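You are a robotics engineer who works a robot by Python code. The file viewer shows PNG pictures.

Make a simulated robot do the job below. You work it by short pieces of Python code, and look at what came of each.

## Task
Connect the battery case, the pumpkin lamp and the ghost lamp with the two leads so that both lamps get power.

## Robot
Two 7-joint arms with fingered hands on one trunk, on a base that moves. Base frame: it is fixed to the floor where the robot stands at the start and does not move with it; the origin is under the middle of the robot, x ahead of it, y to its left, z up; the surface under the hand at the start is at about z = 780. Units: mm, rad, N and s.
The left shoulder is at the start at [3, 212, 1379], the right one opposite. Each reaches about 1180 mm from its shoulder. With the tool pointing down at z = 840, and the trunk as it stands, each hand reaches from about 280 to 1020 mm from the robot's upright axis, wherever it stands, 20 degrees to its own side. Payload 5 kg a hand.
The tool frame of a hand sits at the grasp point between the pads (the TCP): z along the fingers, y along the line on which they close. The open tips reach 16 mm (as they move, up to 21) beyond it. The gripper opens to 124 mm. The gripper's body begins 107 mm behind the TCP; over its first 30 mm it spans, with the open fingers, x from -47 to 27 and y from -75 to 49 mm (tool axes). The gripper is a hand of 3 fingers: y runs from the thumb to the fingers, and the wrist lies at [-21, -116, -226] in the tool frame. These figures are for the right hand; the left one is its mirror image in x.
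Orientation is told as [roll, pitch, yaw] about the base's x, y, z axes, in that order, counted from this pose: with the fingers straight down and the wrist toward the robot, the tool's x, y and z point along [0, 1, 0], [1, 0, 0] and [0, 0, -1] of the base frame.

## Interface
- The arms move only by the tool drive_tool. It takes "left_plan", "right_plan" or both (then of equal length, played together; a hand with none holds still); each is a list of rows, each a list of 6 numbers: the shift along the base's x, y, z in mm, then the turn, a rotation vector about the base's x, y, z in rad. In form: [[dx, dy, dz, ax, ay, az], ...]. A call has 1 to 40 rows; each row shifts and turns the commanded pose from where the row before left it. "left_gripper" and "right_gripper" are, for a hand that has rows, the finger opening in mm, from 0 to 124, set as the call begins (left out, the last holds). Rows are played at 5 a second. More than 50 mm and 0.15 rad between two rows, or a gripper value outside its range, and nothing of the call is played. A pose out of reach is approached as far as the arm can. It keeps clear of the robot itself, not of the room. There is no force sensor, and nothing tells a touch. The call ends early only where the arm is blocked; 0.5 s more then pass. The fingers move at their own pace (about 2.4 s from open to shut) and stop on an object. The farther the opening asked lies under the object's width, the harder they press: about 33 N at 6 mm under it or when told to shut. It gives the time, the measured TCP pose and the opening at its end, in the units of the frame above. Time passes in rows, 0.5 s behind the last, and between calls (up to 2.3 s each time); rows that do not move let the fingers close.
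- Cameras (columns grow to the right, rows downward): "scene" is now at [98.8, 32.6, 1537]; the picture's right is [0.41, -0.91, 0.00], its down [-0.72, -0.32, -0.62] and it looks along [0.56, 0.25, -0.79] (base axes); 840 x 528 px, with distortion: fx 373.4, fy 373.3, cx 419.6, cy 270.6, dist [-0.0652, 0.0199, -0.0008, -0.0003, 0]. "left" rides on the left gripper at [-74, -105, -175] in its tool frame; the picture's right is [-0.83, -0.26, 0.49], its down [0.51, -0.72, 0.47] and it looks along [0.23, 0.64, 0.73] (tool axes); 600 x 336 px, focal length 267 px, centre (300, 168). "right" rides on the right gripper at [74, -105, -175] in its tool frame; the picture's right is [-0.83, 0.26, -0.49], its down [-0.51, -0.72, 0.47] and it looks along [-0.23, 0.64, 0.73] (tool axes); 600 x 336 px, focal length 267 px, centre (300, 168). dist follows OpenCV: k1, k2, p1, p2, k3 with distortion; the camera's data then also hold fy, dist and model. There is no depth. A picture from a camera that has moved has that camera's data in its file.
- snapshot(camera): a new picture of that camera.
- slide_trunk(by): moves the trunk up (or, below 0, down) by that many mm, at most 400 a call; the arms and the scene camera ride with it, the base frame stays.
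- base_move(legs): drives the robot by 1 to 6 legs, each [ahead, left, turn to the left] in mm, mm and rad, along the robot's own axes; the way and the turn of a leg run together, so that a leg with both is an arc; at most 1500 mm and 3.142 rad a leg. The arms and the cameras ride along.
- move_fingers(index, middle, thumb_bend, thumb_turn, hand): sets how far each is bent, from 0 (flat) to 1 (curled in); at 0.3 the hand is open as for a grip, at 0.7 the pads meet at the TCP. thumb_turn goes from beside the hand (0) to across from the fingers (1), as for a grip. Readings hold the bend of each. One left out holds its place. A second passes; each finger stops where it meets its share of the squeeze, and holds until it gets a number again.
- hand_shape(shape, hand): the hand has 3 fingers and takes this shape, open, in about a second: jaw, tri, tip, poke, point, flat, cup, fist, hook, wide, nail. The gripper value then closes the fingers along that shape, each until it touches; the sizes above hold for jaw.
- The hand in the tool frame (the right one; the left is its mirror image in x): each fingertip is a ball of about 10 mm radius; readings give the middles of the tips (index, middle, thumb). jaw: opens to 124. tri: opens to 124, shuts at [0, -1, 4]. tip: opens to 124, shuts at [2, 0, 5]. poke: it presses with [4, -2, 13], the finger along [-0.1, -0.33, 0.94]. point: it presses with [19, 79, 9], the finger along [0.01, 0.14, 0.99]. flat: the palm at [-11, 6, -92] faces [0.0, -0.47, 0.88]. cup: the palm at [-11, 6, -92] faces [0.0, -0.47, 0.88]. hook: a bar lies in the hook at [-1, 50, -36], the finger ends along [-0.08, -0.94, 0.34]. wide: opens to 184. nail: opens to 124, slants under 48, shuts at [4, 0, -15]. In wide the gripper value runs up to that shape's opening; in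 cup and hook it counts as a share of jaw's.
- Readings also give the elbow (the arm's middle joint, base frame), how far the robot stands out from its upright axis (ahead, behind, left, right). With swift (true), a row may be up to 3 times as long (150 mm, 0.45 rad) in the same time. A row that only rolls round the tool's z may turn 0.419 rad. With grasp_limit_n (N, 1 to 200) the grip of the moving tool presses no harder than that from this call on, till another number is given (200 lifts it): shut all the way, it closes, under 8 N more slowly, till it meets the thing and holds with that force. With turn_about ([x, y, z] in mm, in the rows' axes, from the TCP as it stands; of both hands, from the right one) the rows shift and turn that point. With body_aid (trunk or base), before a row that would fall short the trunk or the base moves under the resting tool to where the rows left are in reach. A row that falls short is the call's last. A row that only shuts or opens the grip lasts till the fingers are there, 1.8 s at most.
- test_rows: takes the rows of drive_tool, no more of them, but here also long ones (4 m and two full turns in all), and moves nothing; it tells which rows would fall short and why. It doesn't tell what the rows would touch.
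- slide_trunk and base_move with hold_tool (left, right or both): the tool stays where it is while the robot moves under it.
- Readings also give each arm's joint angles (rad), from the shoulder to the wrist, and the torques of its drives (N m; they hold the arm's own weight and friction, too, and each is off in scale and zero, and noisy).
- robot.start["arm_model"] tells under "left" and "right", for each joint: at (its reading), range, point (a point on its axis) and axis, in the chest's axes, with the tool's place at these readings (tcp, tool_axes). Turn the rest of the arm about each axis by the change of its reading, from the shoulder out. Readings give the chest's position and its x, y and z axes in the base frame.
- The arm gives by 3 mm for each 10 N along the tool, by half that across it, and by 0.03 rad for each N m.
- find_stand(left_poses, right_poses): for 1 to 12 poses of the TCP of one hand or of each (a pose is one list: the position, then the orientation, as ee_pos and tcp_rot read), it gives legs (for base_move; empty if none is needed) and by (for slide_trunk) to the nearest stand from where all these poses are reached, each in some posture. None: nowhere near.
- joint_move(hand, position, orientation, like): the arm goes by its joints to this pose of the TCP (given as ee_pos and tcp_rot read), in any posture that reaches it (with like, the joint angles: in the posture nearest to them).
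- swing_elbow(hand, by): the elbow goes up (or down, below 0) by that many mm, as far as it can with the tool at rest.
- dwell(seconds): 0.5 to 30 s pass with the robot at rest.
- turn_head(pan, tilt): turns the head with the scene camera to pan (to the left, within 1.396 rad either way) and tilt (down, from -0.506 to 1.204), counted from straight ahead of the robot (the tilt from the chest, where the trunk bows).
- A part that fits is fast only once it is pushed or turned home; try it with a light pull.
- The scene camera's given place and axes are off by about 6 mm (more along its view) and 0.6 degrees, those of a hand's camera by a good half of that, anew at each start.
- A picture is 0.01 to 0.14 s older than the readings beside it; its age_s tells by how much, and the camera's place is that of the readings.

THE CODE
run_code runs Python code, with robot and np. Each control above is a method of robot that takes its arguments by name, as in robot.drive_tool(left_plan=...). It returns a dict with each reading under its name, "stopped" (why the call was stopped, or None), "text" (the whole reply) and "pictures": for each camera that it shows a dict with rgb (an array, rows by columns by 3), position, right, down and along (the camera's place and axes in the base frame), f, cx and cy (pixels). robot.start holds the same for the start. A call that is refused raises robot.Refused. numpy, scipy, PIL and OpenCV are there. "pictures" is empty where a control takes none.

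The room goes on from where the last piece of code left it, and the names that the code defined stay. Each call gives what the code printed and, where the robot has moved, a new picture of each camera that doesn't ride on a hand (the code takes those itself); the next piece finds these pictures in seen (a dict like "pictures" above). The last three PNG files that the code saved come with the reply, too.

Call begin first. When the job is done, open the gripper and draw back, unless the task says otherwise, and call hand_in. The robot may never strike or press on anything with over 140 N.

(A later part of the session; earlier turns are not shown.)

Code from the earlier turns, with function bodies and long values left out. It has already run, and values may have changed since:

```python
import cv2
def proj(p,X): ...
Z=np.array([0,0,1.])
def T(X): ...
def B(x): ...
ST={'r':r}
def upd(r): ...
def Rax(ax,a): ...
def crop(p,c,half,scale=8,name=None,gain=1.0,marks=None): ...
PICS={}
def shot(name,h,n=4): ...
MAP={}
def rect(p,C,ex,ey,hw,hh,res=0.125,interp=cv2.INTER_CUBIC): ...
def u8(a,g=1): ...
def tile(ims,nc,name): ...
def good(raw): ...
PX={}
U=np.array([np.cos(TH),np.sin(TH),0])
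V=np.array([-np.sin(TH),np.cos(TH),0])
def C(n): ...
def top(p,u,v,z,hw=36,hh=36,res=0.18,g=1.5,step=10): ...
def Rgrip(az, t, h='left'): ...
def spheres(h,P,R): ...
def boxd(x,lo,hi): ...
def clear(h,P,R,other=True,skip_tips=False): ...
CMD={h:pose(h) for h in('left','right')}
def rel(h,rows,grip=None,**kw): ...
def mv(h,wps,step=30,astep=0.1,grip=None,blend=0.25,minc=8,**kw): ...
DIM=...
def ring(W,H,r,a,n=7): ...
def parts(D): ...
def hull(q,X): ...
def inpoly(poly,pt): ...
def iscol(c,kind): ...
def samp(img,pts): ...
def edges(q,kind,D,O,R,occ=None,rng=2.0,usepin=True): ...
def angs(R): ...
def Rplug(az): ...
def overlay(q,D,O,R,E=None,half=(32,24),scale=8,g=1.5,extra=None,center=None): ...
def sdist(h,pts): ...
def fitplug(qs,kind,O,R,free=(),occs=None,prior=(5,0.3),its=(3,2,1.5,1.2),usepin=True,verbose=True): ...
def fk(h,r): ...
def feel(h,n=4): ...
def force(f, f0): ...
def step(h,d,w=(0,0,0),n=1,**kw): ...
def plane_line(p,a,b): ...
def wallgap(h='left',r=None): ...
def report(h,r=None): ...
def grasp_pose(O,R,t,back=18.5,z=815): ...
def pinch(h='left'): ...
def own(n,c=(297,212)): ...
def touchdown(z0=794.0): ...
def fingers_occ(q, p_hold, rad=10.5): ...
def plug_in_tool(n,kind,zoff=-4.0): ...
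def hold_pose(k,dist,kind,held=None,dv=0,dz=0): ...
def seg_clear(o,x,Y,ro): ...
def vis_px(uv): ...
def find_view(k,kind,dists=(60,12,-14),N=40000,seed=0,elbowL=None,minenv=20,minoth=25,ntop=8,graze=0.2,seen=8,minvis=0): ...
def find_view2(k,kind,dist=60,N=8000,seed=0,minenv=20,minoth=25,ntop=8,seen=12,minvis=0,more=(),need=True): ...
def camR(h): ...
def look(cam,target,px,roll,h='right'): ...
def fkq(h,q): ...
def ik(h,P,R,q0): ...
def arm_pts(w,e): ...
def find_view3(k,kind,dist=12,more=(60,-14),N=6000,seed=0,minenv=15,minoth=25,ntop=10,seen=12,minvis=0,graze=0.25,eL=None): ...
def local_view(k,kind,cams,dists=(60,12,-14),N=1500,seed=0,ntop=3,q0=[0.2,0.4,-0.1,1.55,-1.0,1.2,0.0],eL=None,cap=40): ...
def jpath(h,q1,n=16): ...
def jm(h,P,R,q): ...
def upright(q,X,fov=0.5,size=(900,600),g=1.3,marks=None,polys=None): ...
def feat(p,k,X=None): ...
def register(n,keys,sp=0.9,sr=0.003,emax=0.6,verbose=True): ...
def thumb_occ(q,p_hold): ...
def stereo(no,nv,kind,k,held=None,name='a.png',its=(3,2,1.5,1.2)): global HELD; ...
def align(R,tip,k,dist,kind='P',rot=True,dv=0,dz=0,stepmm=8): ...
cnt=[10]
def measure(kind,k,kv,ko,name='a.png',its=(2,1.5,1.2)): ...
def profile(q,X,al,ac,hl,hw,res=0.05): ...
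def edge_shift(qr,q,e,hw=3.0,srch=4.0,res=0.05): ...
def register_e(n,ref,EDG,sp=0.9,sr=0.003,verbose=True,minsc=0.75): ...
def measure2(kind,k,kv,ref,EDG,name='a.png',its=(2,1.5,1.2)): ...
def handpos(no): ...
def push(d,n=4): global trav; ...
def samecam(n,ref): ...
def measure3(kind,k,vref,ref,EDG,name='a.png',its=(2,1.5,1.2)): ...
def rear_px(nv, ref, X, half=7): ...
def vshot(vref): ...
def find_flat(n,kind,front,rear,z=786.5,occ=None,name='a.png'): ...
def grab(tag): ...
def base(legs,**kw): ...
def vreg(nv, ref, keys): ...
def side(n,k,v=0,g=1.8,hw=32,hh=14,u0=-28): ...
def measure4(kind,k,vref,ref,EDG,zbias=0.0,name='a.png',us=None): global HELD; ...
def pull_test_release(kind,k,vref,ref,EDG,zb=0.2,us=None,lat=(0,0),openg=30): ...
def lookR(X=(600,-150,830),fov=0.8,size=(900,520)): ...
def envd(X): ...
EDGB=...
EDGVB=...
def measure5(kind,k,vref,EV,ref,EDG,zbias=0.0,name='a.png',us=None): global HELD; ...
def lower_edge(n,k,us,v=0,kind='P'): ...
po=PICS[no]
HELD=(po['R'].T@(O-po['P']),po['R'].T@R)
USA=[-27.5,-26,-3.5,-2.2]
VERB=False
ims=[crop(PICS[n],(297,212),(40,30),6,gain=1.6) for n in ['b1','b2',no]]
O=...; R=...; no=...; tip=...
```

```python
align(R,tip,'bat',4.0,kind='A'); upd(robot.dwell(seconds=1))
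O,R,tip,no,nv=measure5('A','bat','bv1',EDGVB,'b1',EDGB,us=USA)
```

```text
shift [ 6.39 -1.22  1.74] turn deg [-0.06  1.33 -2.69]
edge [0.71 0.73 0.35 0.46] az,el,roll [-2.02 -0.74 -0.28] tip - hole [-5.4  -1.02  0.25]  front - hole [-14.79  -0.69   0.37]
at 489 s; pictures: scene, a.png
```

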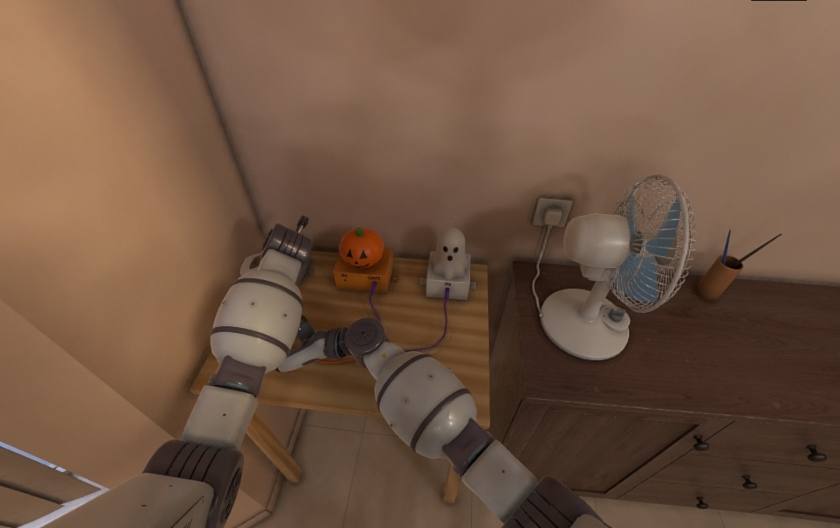

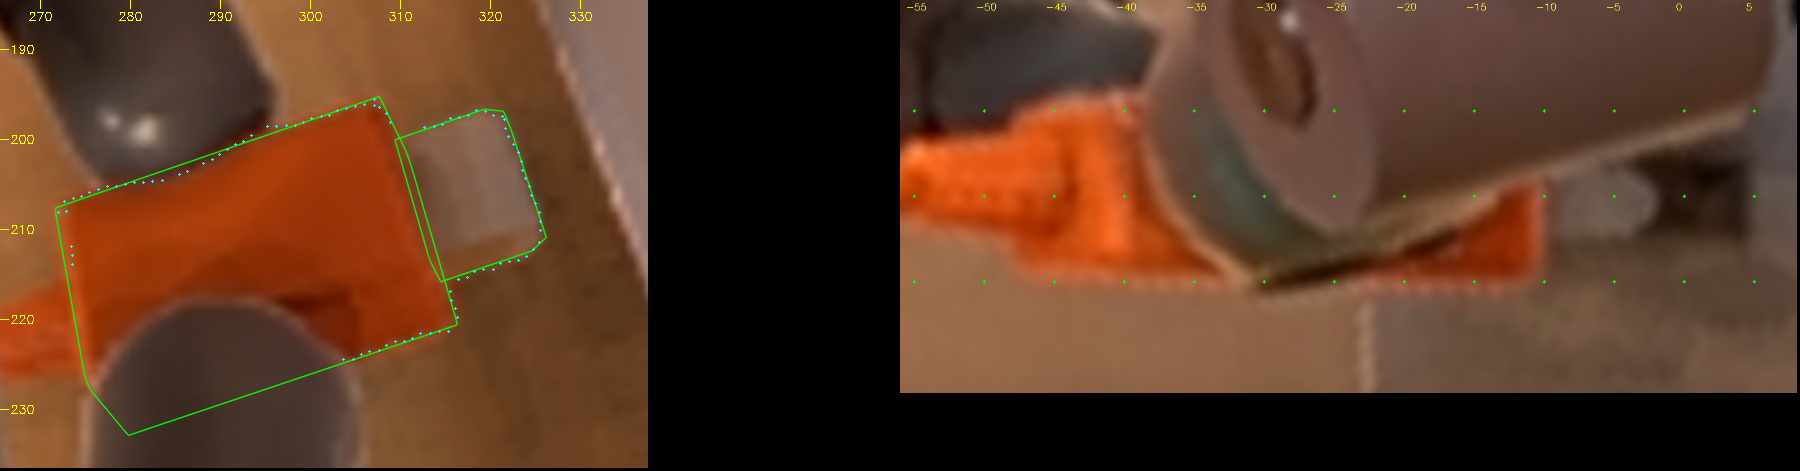

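```python
r=rel('left',[[0]*6]*3,grip=0,grasp_limit_n=40)
for i in range(2):
    upd(robot.dwell(seconds=1.5)); O,R,tip,no,nv=measure5('A','bat','bv1',EDGVB,'b1',EDGB,zbias=0.25,us=USA)
    print(ST['r']['left_fingertips'],ST['r']['left_finger_gap'])
```

```text
edge [ 0.51 -0.3   0.05  0.08] az,el,roll [-2.34 -0.15 -0.28] tip - hole [-5.55 -0.78  0.02]  front - hole [-14.94  -0.4    0.04]
[[-5.7, 14.3, -14.5], [13.4, -2.2, -71.1], [-4.0, -17.5, -16.3]] 10.8
edge [0.47 0.41 0.03 0.07] az,el,roll [-1.66 -0.93 -0.27] tip - hole [-5.46 -0.71 -0.15]  front - hole [-14.86  -0.44   0.  ]
[[-5.7, 14.3, -14.5], [13.4, -2.2, -71.1], [-4.0, -17.5, -16.3]] 10.8
at 493 s; pictures: scene, a.png
```

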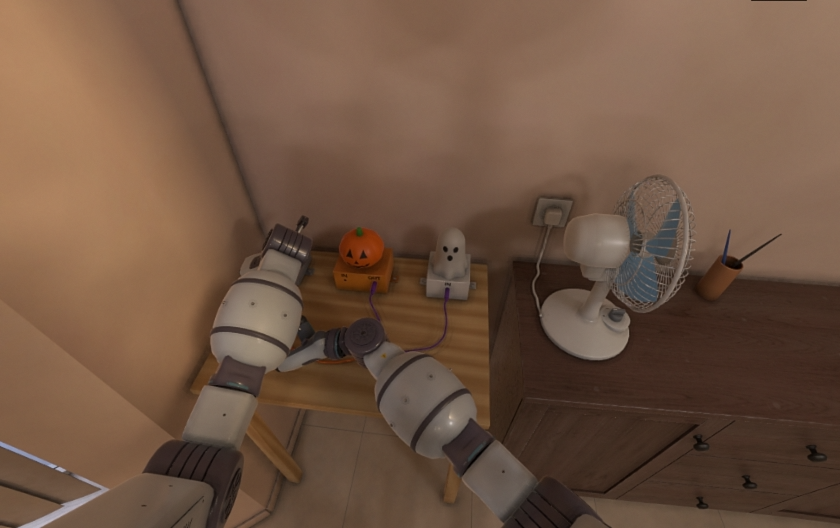

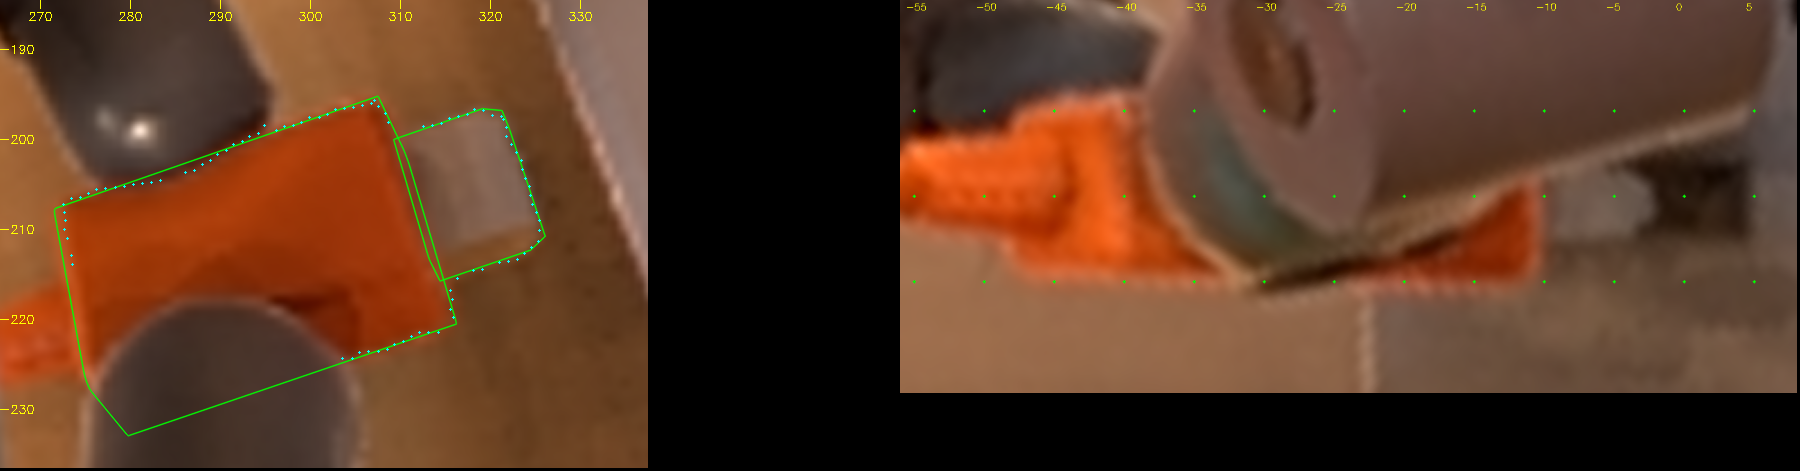

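```python
align(R,tip,'bat',1.8,kind='A'); upd(robot.dwell(seconds=0.5))
O,R,tip,no,nv=measure5('A','bat','bv1',EDGVB,'b1',EDGB,zbias=0.25,us=USA)
```

```text
shift [ 3.78 -0.08 -0.31] turn deg [ 0.26 -0.94  1.66]
edge [ 0.28  0.13 -0.87 -0.79] az,el,roll [ 0.86 -2.48  0.06] tip - hole [ 0.08 -0.53 -1.37]  front - hole [-9.31 -0.67 -0.96]
at 494 s; pictures: scene, a.png
```

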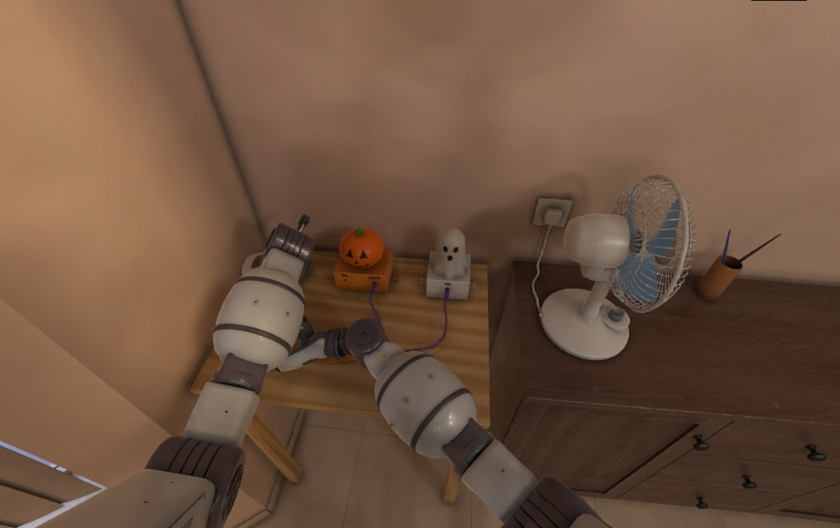

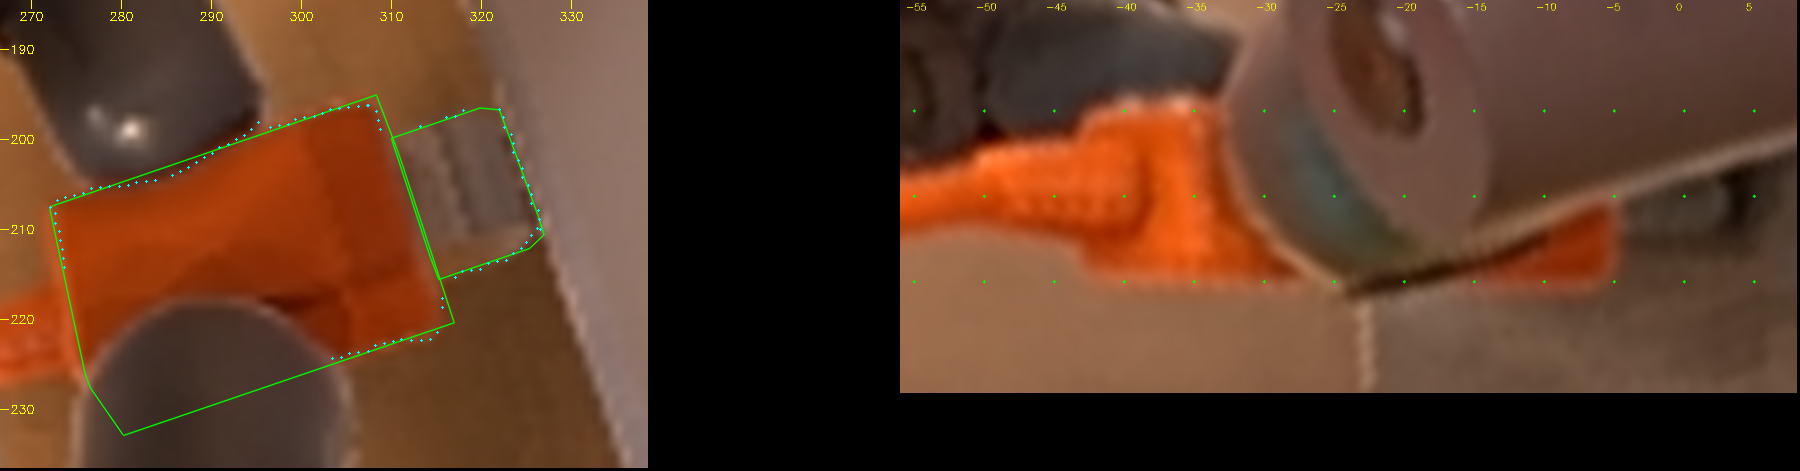

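```python
def sidez(n,k,v,u0,hw=16,hh=9,g=2.2):
    res=0.03; im=u8(rect(C(n),MAP[k]+u0*U+v*V,U,-Z,hw,hh,res)[0],g).copy()
    for zz in range(-8,9):
        cv2.line(im,(0,int((hh-zz)/res)),(14,int((hh-zz)/res)),(255,255,0),1); cv2.putText(im,str(zz),(16,int((hh-zz)/res)+4),cv2.FONT_HERSHEY_SIMPLEX,0.4,(255,255,0),1)
        for uu in np.arange(-60,12,4): cv2.circle(im,(int((uu-u0+hw)/res),int((hh-zz)/res)),1,(0,255,0),-1)
    return im
prev='v%d'%(cnt[0]-1)
tile([sidez(prev,'bat',-6.5,-9),sidez(nv,'bat',-6.5,-9)],1,'a.png')
print(PX[prev],PX[nv],PX['bv1'])
```

```text
[-0.16 -0.67  0.27  0.    0.    0.  ] [ 0.61 -0.83 -0.3   0.    0.    0.  ] [-0.16 -0.57  0.47  0.    0.    0.  ]
at 494 s; pictures: a.png
```

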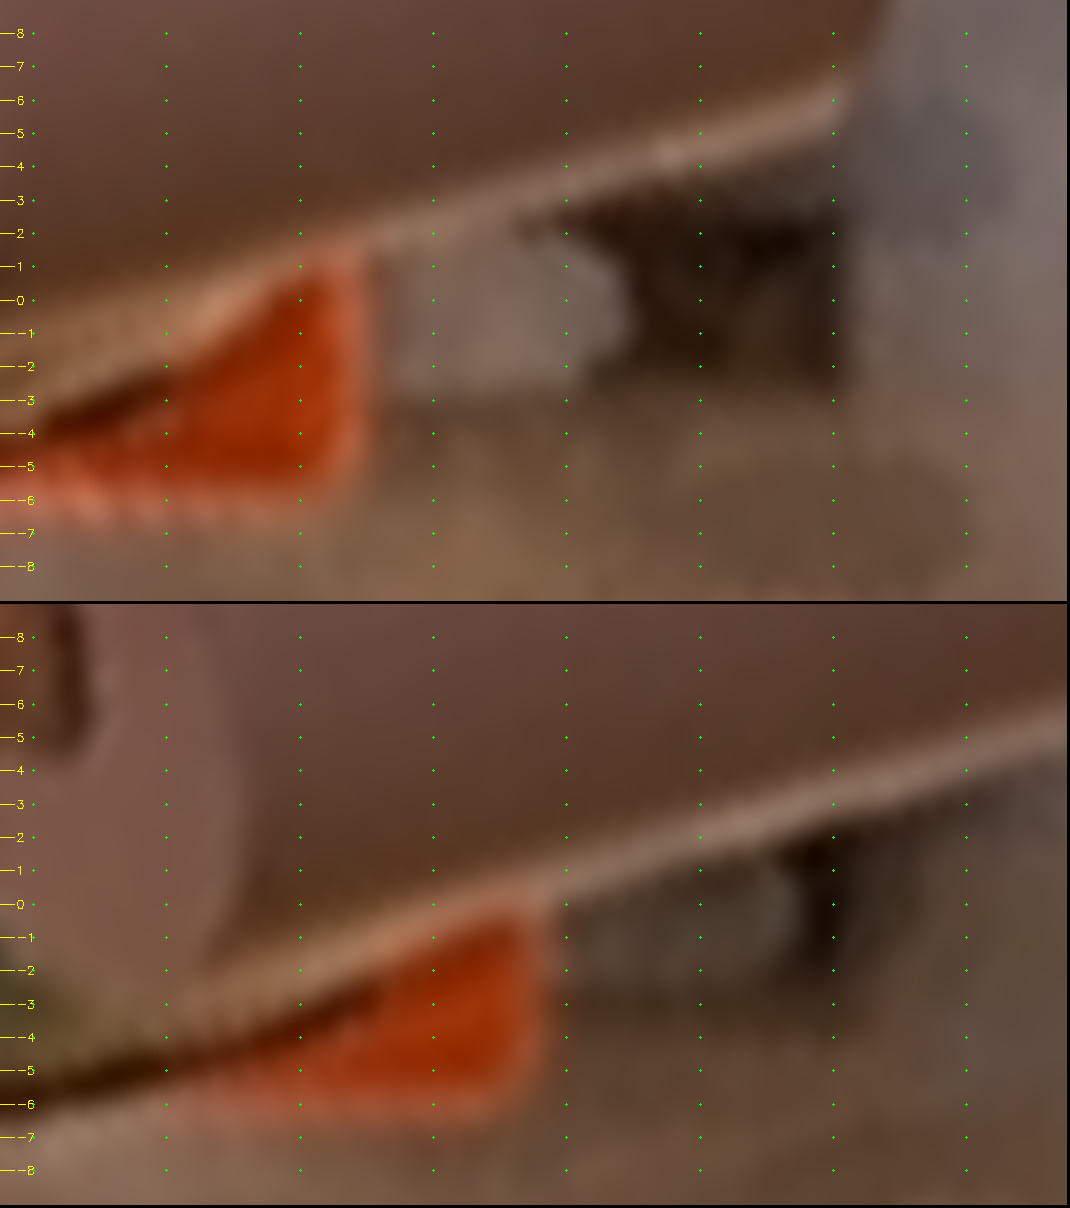

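```python
VREF=prev
samecam(nv,VREF)
tile([sidez(prev,'bat',-6.5,-9),sidez(nv,'bat',-6.5,-9)],1,'b.png')
def register_none(*a,**k): pass
_re=register_e
def register_e(n,ref,EDG,**k):
    if EDG is not None: _re(n,ref,EDG,**k)
O,R,tip,no,nv=measure5('A','bat',VREF,None,'b1',EDGB,zbias=0.25,us=USA)
```

```text
edge [-0.04 -0.18 -1.12 -1.08] az,el,roll [ 0.71 -2.37  0.04] tip - hole [-0.03 -0.42 -1.61]  front - hole [-9.42 -0.53 -1.22]
at 494 s; pictures: b.png, a.png
```

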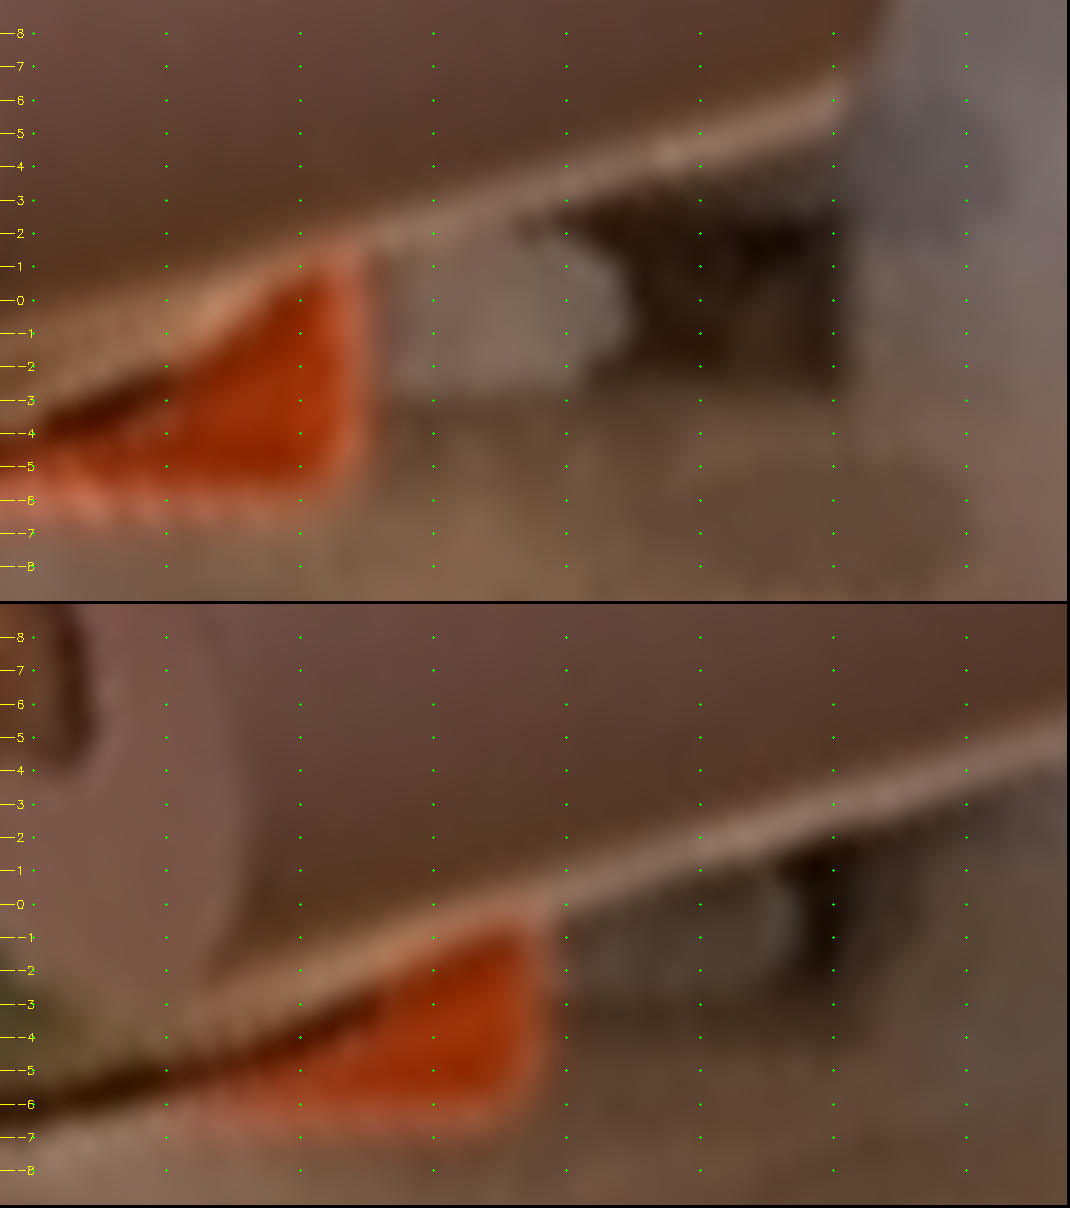

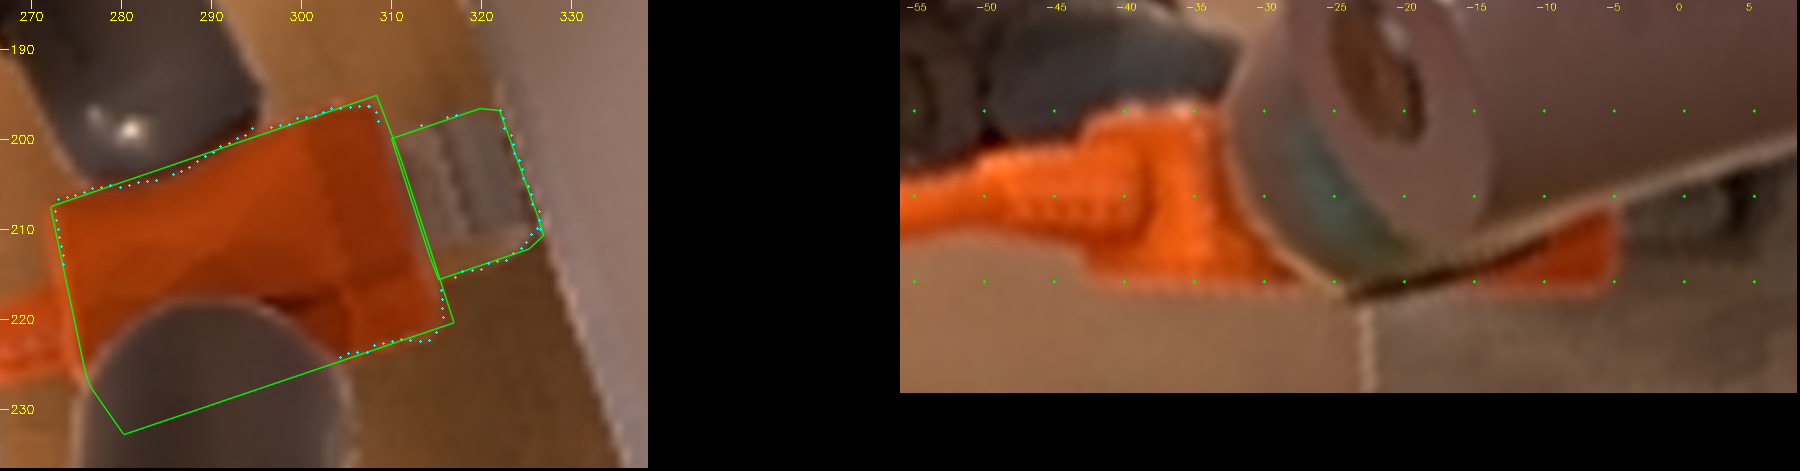

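```python
def tipline(no,kind,k,z,el=0):
    # pose from the holder's own camera, with the axis height given
    po=PICS[no]; qo=C(no); O,R=po['P']+po['R']@HELD[0],po['R']@HELD[1]; O=O.copy(); O[2]=MAP[k][2]+z; a=angs(R)
    R=Rax(Rplug(a[0])[:,1],-el)@Rplug(a[0])@Rax([1,0,0],a[2])
    O,R,D,E=fitplug([qo],kind,O,R,occs=[fingers_occ(qo,po)[1:]],prior=(np.array([4,4,0.02]),np.array([0.001,0.001,0.2])),its=(3,2,1.5,1.2),verbose=False,usepin=False)
    print('for z=%.2f'%z,'az %.1f'%np.degrees(angs(R)[0]),'tip - hole',T(O+R[:,0]*D['Lp']-MAP[k]))
tipline(no,'A','bat',-0.5)
step('left',[-0.3,1.0,0.6]); upd(robot.dwell(seconds=0.5))
old=nv
O,R,tip,no,nv=measure5('A','bat',VREF,None,'b1',EDGB,zbias=0.25,us=USA)
tipline(no,'A','bat',0)
tile([sidez(old,'bat',-6.5,-9),sidez(nv,'bat',-6.5,-9)],1,'b.png')
```

```text
for z=-0.50 az -0.4 tip - hole [-0.33 -0.97 -0.5 ]
edge [ 0.7   0.72 -0.22 -0.13] az,el,roll [ 1.08 -2.1   0.04] tip - hole [-1.35  0.63 -0.62]  front - hole [-10.74   0.46  -0.28]
for z=0.00 az 0.1 tip - hole [-1.2   0.38 -0.  ]
at 495 s; pictures: scene, a.png, b.png
```

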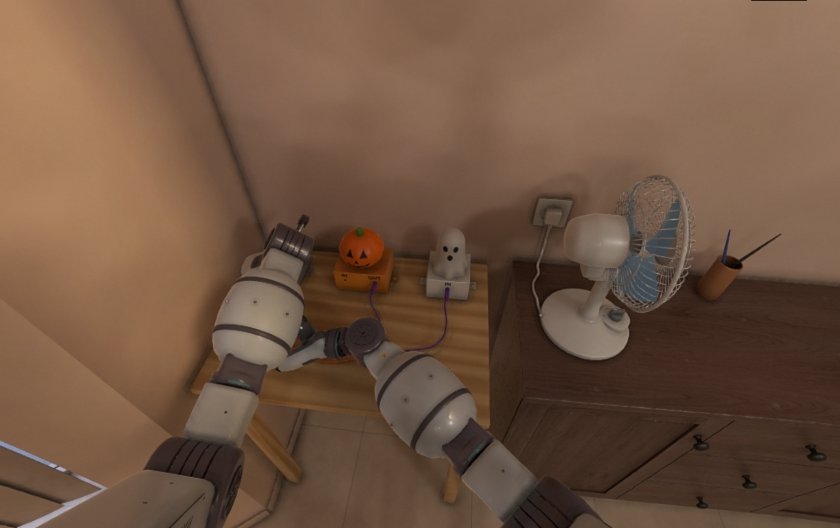

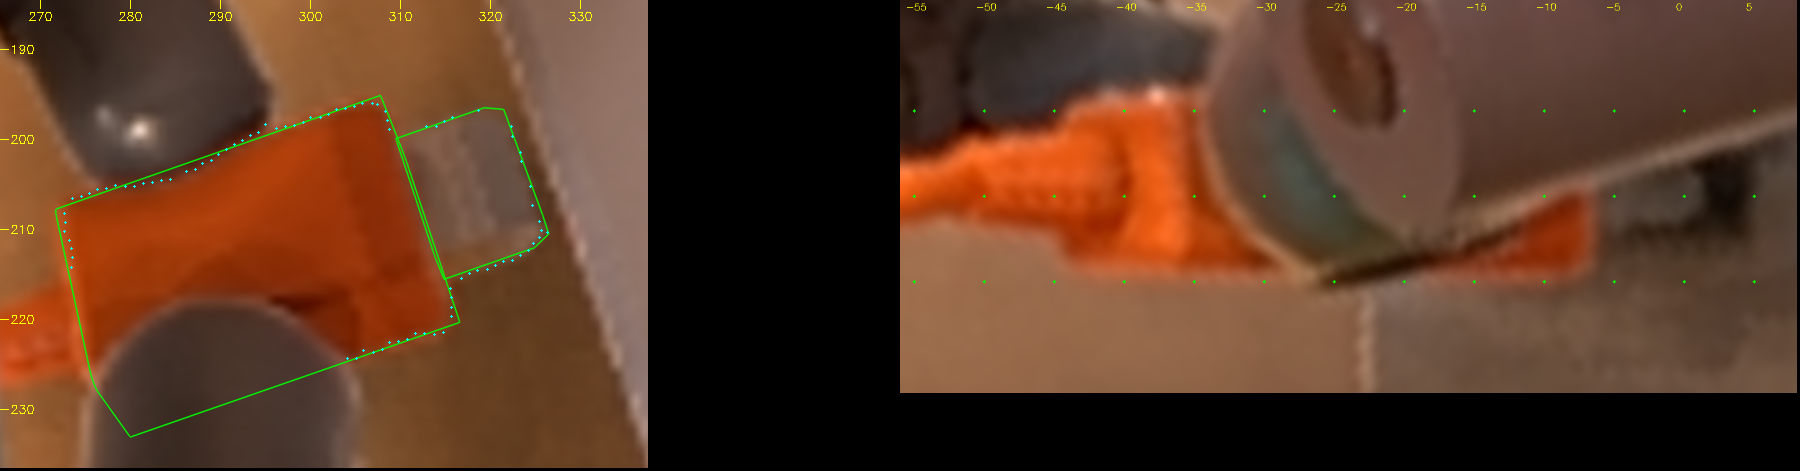

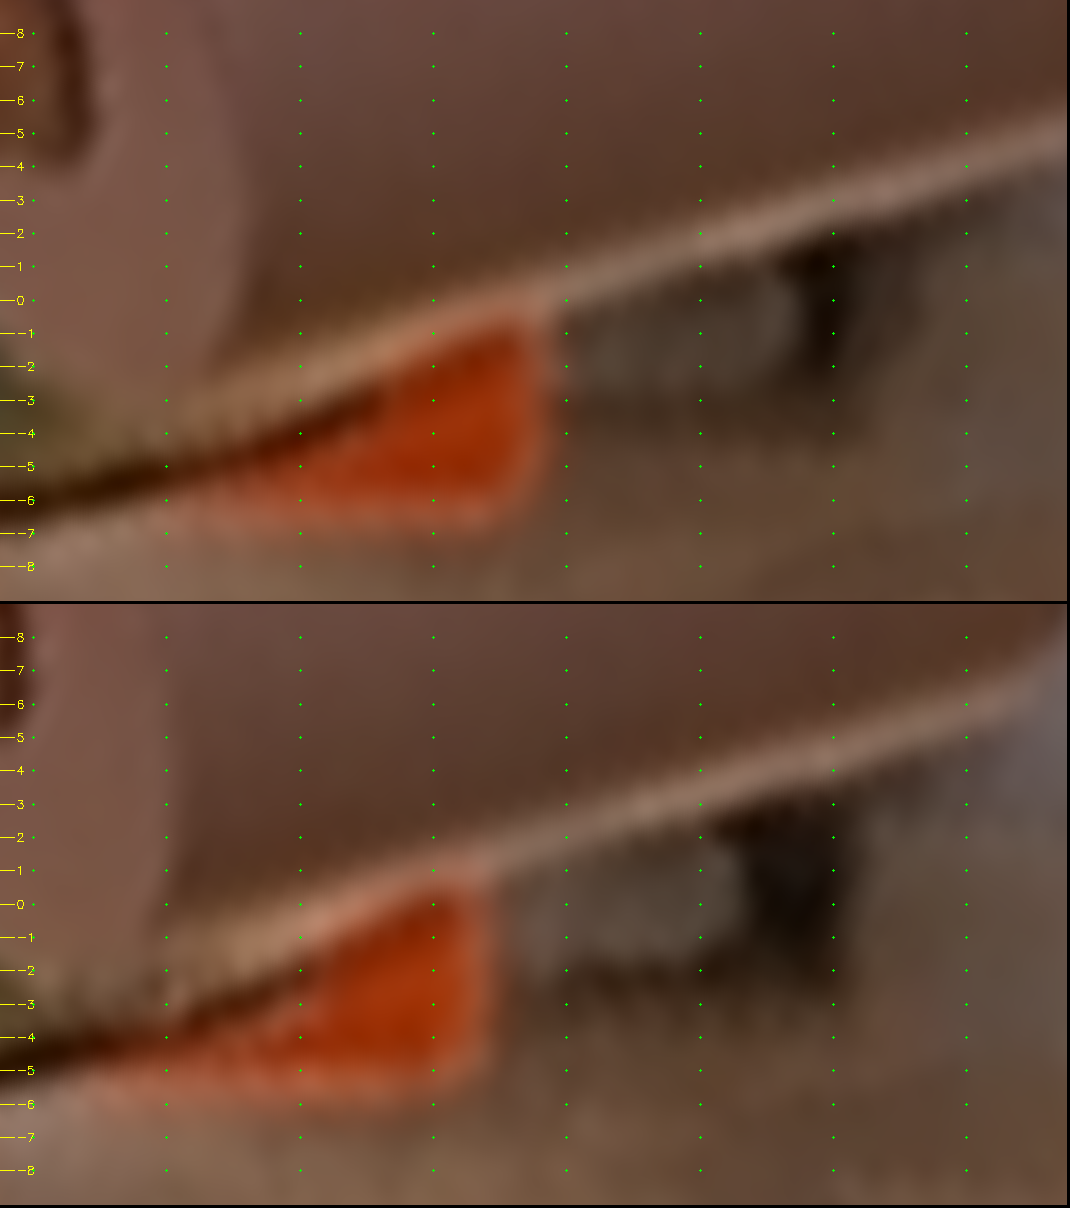

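```python
f0=feel('left',8); trav=0
for d in (2,1.5,1.5,1.5):
    F=push(d)
    if np.linalg.norm(F)>5: break
O,R,tip,no,nv=measure5('A','bat',VREF,None,'b1',EDGB,zbias=0.0,us=USA)
```

```text
travel 2.0 F [-0.18 -0.37  0.22] meas-cmd [ 0.36  0.04 -0.53] [ -4.7  13.2 -14.1  -3.2 -18.6 -15.7]
travel 3.5 F [ 1.35 -0.16  0.08] meas-cmd [-0.86  0.25 -0.63] [ -4.7  13.2 -14.1  -3.2 -19.6 -16.1]
travel 5.0 F [ 0.98 -1.11  0.33] meas-cmd [-0.11 -0.72 -1.51] [ -5.27  13.88 -14.2   -2.52 -17.97 -16.05]
travel 6.5 F [ 3.42  0.18 -0.15] meas-cmd [-1.84 -0.36 -2.53] [ -4.73  14.35 -13.75  -3.   -17.2  -16.4 ]
edge [ 0.55  0.59 -0.38 -0.33] az,el,roll [-0.9  -2.2   0.05] tip - hole [ 3.31  0.04 -0.83]  front - hole [-6.08  0.18 -0.47]
at 510 s; pictures: scene, a.png
```

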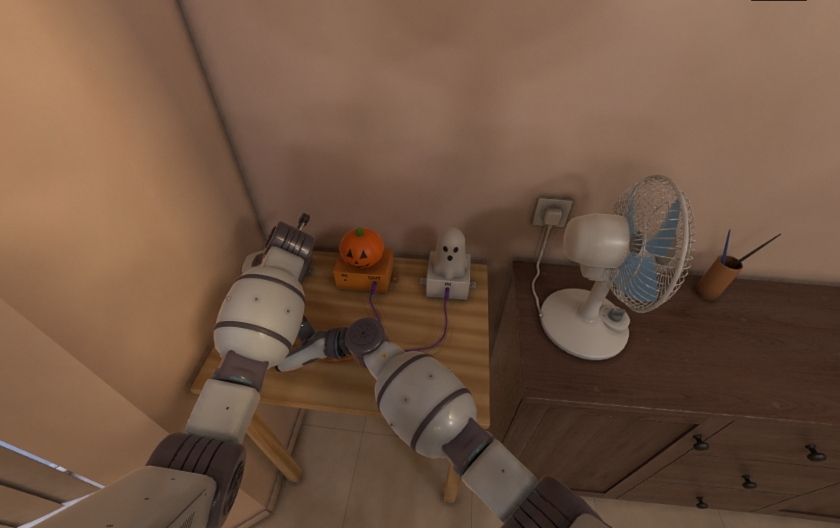

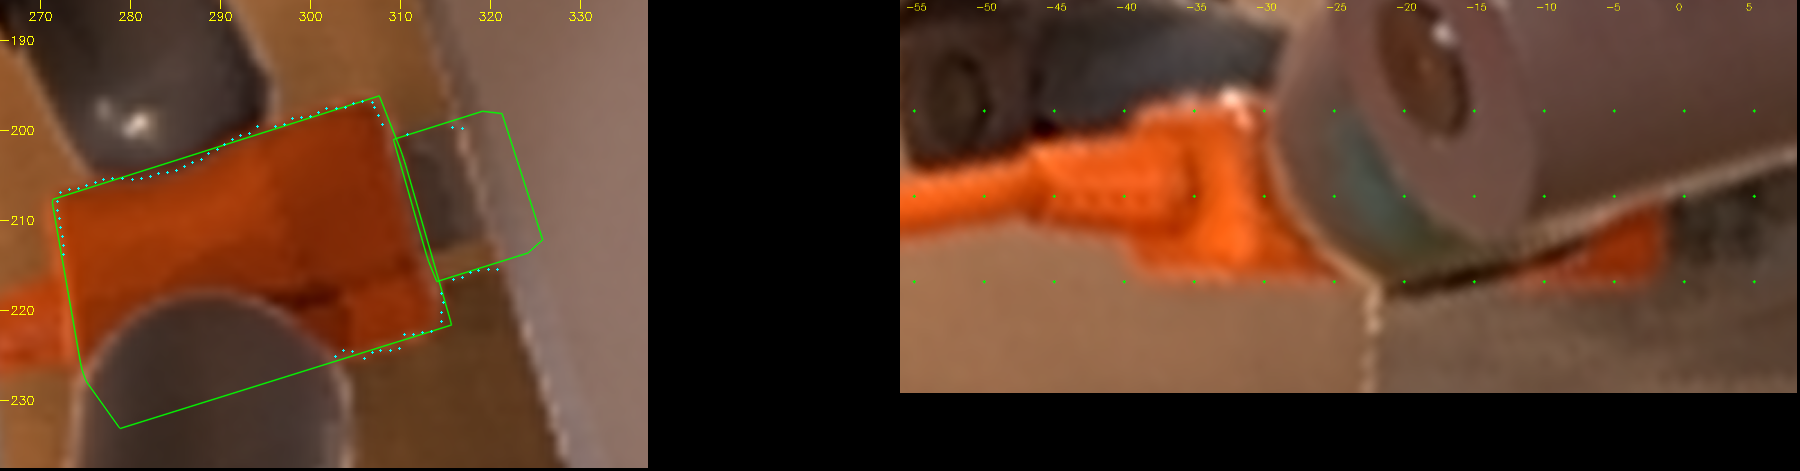

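```python
for d in [1.5,1.5]+[1]*14:
    F=push(d)
    if F[0]>14.5 or np.linalg.norm(F[1:])>6: break
O,R,tip,no,nv=measure5('A','bat',VREF,None,'b1',EDGB,zbias=0.0,us=USA)
```

```text
travel 8.0 F [ 5.48 -0.06  0.65] meas-cmd [-3.01 -0.06 -2.93] [ -4.3  14.5 -13.8  -2.6 -17.9 -17.5]
travel 9.5 F [ 9.27 -1.02  0.44] meas-cmd [-2.87 -0.29 -1.01] [ -4.3  14.5 -13.8  -2.6 -17.9 -17.5]
travel 10.5 F [ 9.14 -0.5   0.31] meas-cmd [-3.86 -0.52 -1.13] [ -4.3  14.5 -13.8  -2.6 -17.9 -17.5]
travel 11.5 F [11.55 -1.07  0.87] meas-cmd [-3.82  0.9  -1.31] [ -4.3  14.5 -13.8  -2.6 -17.9 -17.5]
travel 12.5 F [13.72 -0.04  1.08] meas-cmd [-4.34  0.43 -0.78] [ -4.3  14.5 -13.8  -2.5 -17.9 -16.4]
travel 13.5 F [14.28  0.27 -0.24] meas-cmd [-5.05 -0.06 -0.86] [ -4.3  14.5 -13.8  -2.5 -17.9 -16.4]
travel 14.5 F [11.69 -0.14  1.61] meas-cmd [-4.51 -0.58 -1.23] [ -4.3  14.5 -13.8  -2.5 -17.9 -16.4]
travel 15.5 F [10.68  0.55  1.2 ] meas-cmd [-3.45 -0.62 -2.03] [ -4.3   14.5  -13.8   -3.55 -19.02 -16.32]
travel 16.5 F [13.3   2.45  1.66] meas-cmd [-3.85 -0.48 -2.43] [ -4.3  14.5 -13.8  -2.7 -18.6 -15.4]
travel 17.5 F [16.79  3.    1.2 ] meas-cmd [-4.77 -0.41 -2.53] [ -4.3  14.5 -13.8  -2.7 -18.6 -15.4]
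edge [-0.99 -1.49  1.88  2.23] az,el,roll [-4.91  7.74  1.06] tip - hole [ 9.77 -1.76  3.62]  front - hole [ 0.49 -0.96  2.35]
at 535 s; pictures: scene, a.png
```

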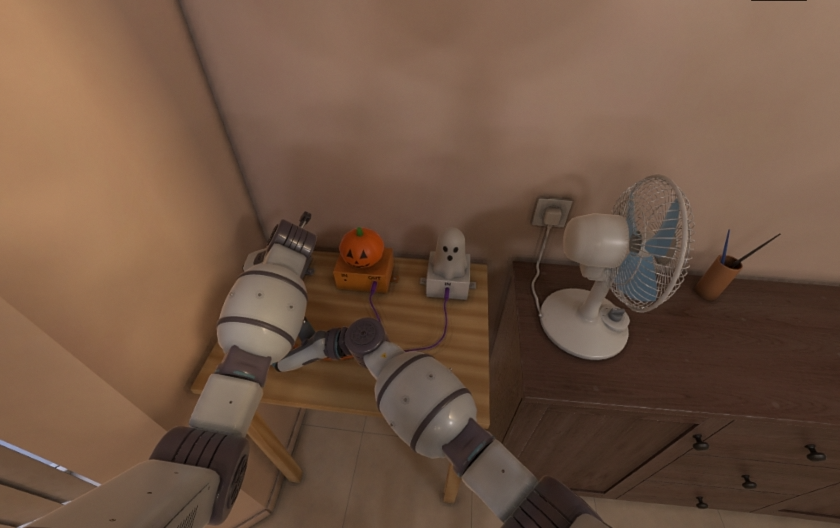

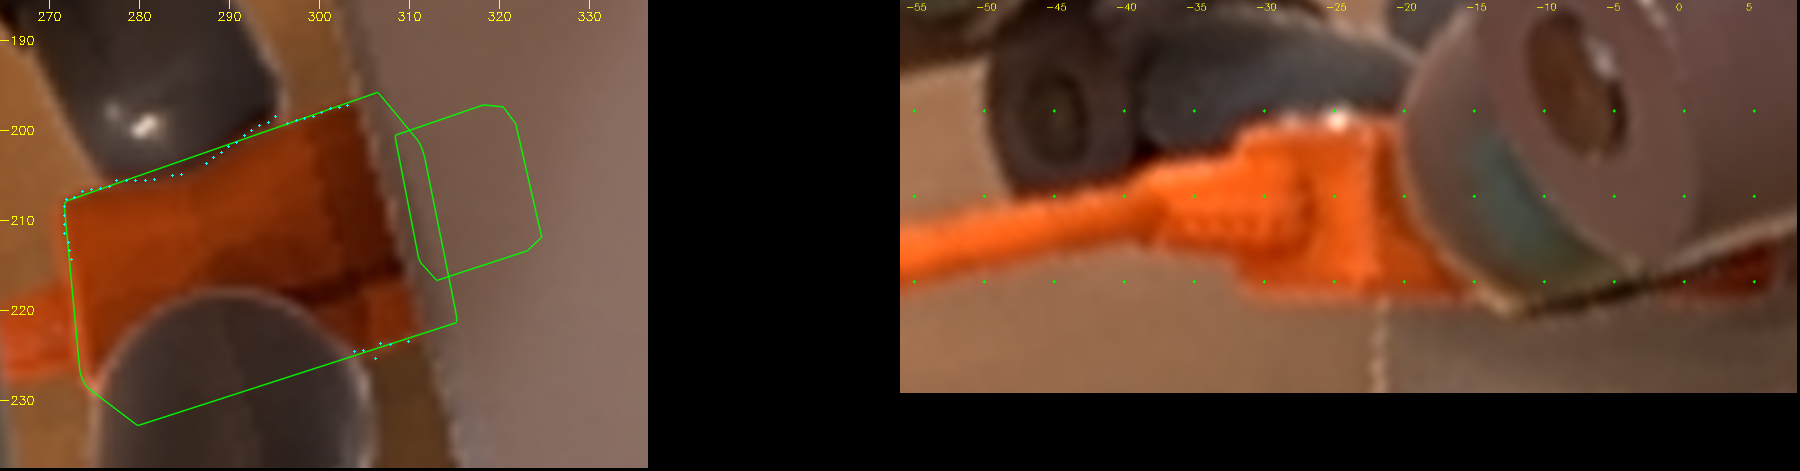

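```python
shot('pa0','right',1)
for d in (-3,-2,-1.5,-1,-1,-1,-1,-1):
    F=push(d)
    if F[0]<-2.0: break
shot('pa1','right',1)
```

```text
travel 14.5 F [6.47 1.74 2.64] meas-cmd [-2.03 -0.52 -2.33] [ -4.3  14.5 -13.8  -4.  -19.2 -15.9]
travel 12.5 F [1.57 1.87 2.25] meas-cmd [-0.21 -0.44 -2.33] [ -6.2  13.8 -13.9  -4.  -19.2 -15.9]
travel 11.0 F [1.19 2.55 2.22] meas-cmd [-1.05  0.84 -1.41] [ -6.9   13.3  -13.8   -4.35 -18.8  -15.8 ]
travel 10.0 F [-2.79  0.18  2.53] meas-cmd [-0.47  1.28 -1.33] [ -6.9  13.5 -13.7  -4.7 -18.4 -15.7]
at 545 s; pictures: scene
```

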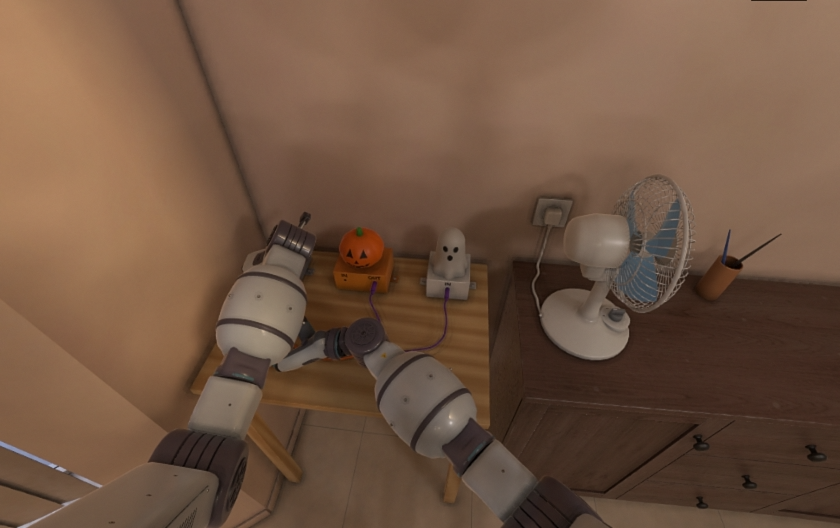

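```python
print(vref if 'vref' in globals() else None, cnt)
print([k for k in PICS][-20:])
c=proj(C('pa0'),MAP['bat']-15*U); print(c)
c=np.ravel(c)
tile([crop(PICS['pa0'],c,(50,30),scale=8,gain=2),crop(PICS['pa1'],c,(50,30),scale=8,gain=2)],1,'a.png')
```

```text
None [50]
['v42', 'o42', 'v43', 'o43', 'v44', 'o44', 'v45', 'o45', 'v46', 'o46', 'v47', 'o47', 'v48', 'o48', 'v49', 'o49', 'v50', 'o50', 'pa0', 'pa1']
[ 80.8  268.12]
at 545 s; pictures: a.png
```

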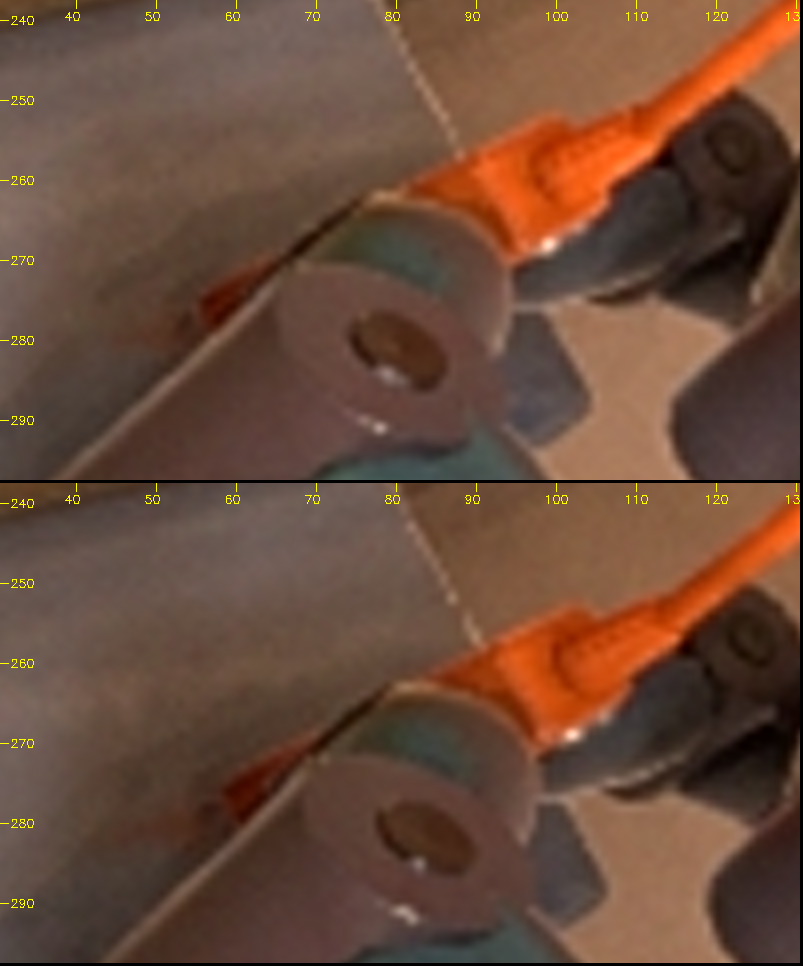

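```python
for d in (3,2,1,1,1,1,1):
    F=push(d)
    if F[0]>12: break
shot('pa2','right',2)
F=push(-3)
r=rel('left',[[0]*6]*6,grip=36); print('gap',r['left_finger_gap'])
shot('pa3','right',2); shot('pa3l','left',2)
c=np.ravel(proj(C('pa0'),MAP['bat']-15*U))
tile([crop(PICS['pa2'],c,(50,30),scale=6,gain=2),crop(PICS['pa3'],c,(50,30),scale=6,gain=2),np.asarray(PICS['pa3l']['rgb']).astype(np.uint8)],2,'a.png')
```

```text
travel 13.0 F [5.36 1.   2.67] meas-cmd [-3.06  1.49 -1.43] [ -6.9  13.5 -13.7  -4.7 -18.4 -15.7]
travel 15.0 F [9.7  2.31 1.63] meas-cmd [-3.73 -0.03 -1.13] [ -6.9  13.5 -13.7  -3.8 -19.  -15.9]
travel 16.0 F [13.01  3.15  1.33] meas-cmd [-4.28  0.01 -1.03] [ -6.9  13.5 -13.7  -3.8 -19.  -15.9]
travel 13.0 F [2.57 1.52 1.49] meas-cmd [-1.71 -0.25 -0.93] [ -6.9  13.5 -13.7  -3.8 -18.8 -16.1]
gap 36.7
at 557 s; pictures: scene, a.png
```

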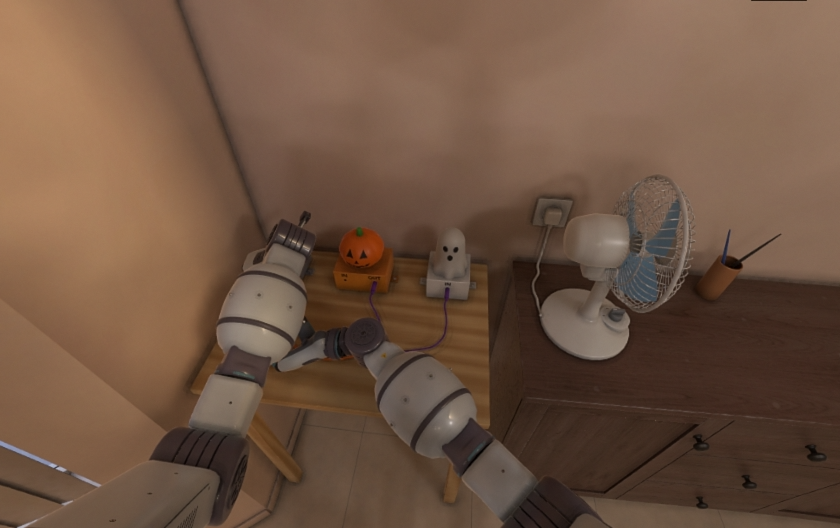

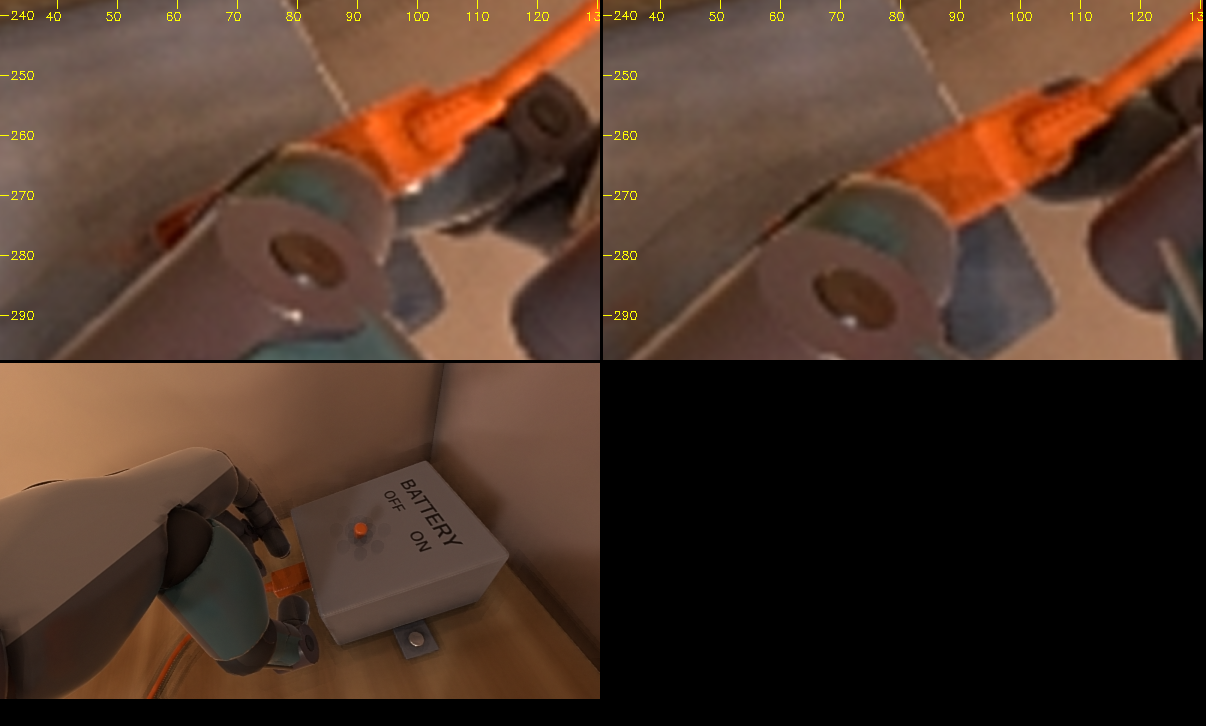

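```python
step('left',[-12,0,25],n=5); step('left',[-35,0,25],n=4)
shot('pa4','right',3); shot('pa4l','left',3)
c=np.ravel(proj(C('pa0'),MAP['bat']-15*U)); c2=np.ravel(proj(C('pa4l'),MAP['bat']-10*U))
tile([crop(PICS['pa4'],c,(50,30),scale=6,gain=2),crop(PICS['pa4l'],c2,(50,30),scale=6,gain=2),np.asarray(PICS['pa4']['rgb']).astype(np.uint8),np.asarray(PICS['pa4l']['rgb']).astype(np.uint8)],2,'a.png')
print(T(CMD['left'][0]),T(CMD['right'][0]))
```

```text
[709.92 159.28 860.03] [577.5  103.15 871.66]
at 560 s; pictures: scene, a.png
```

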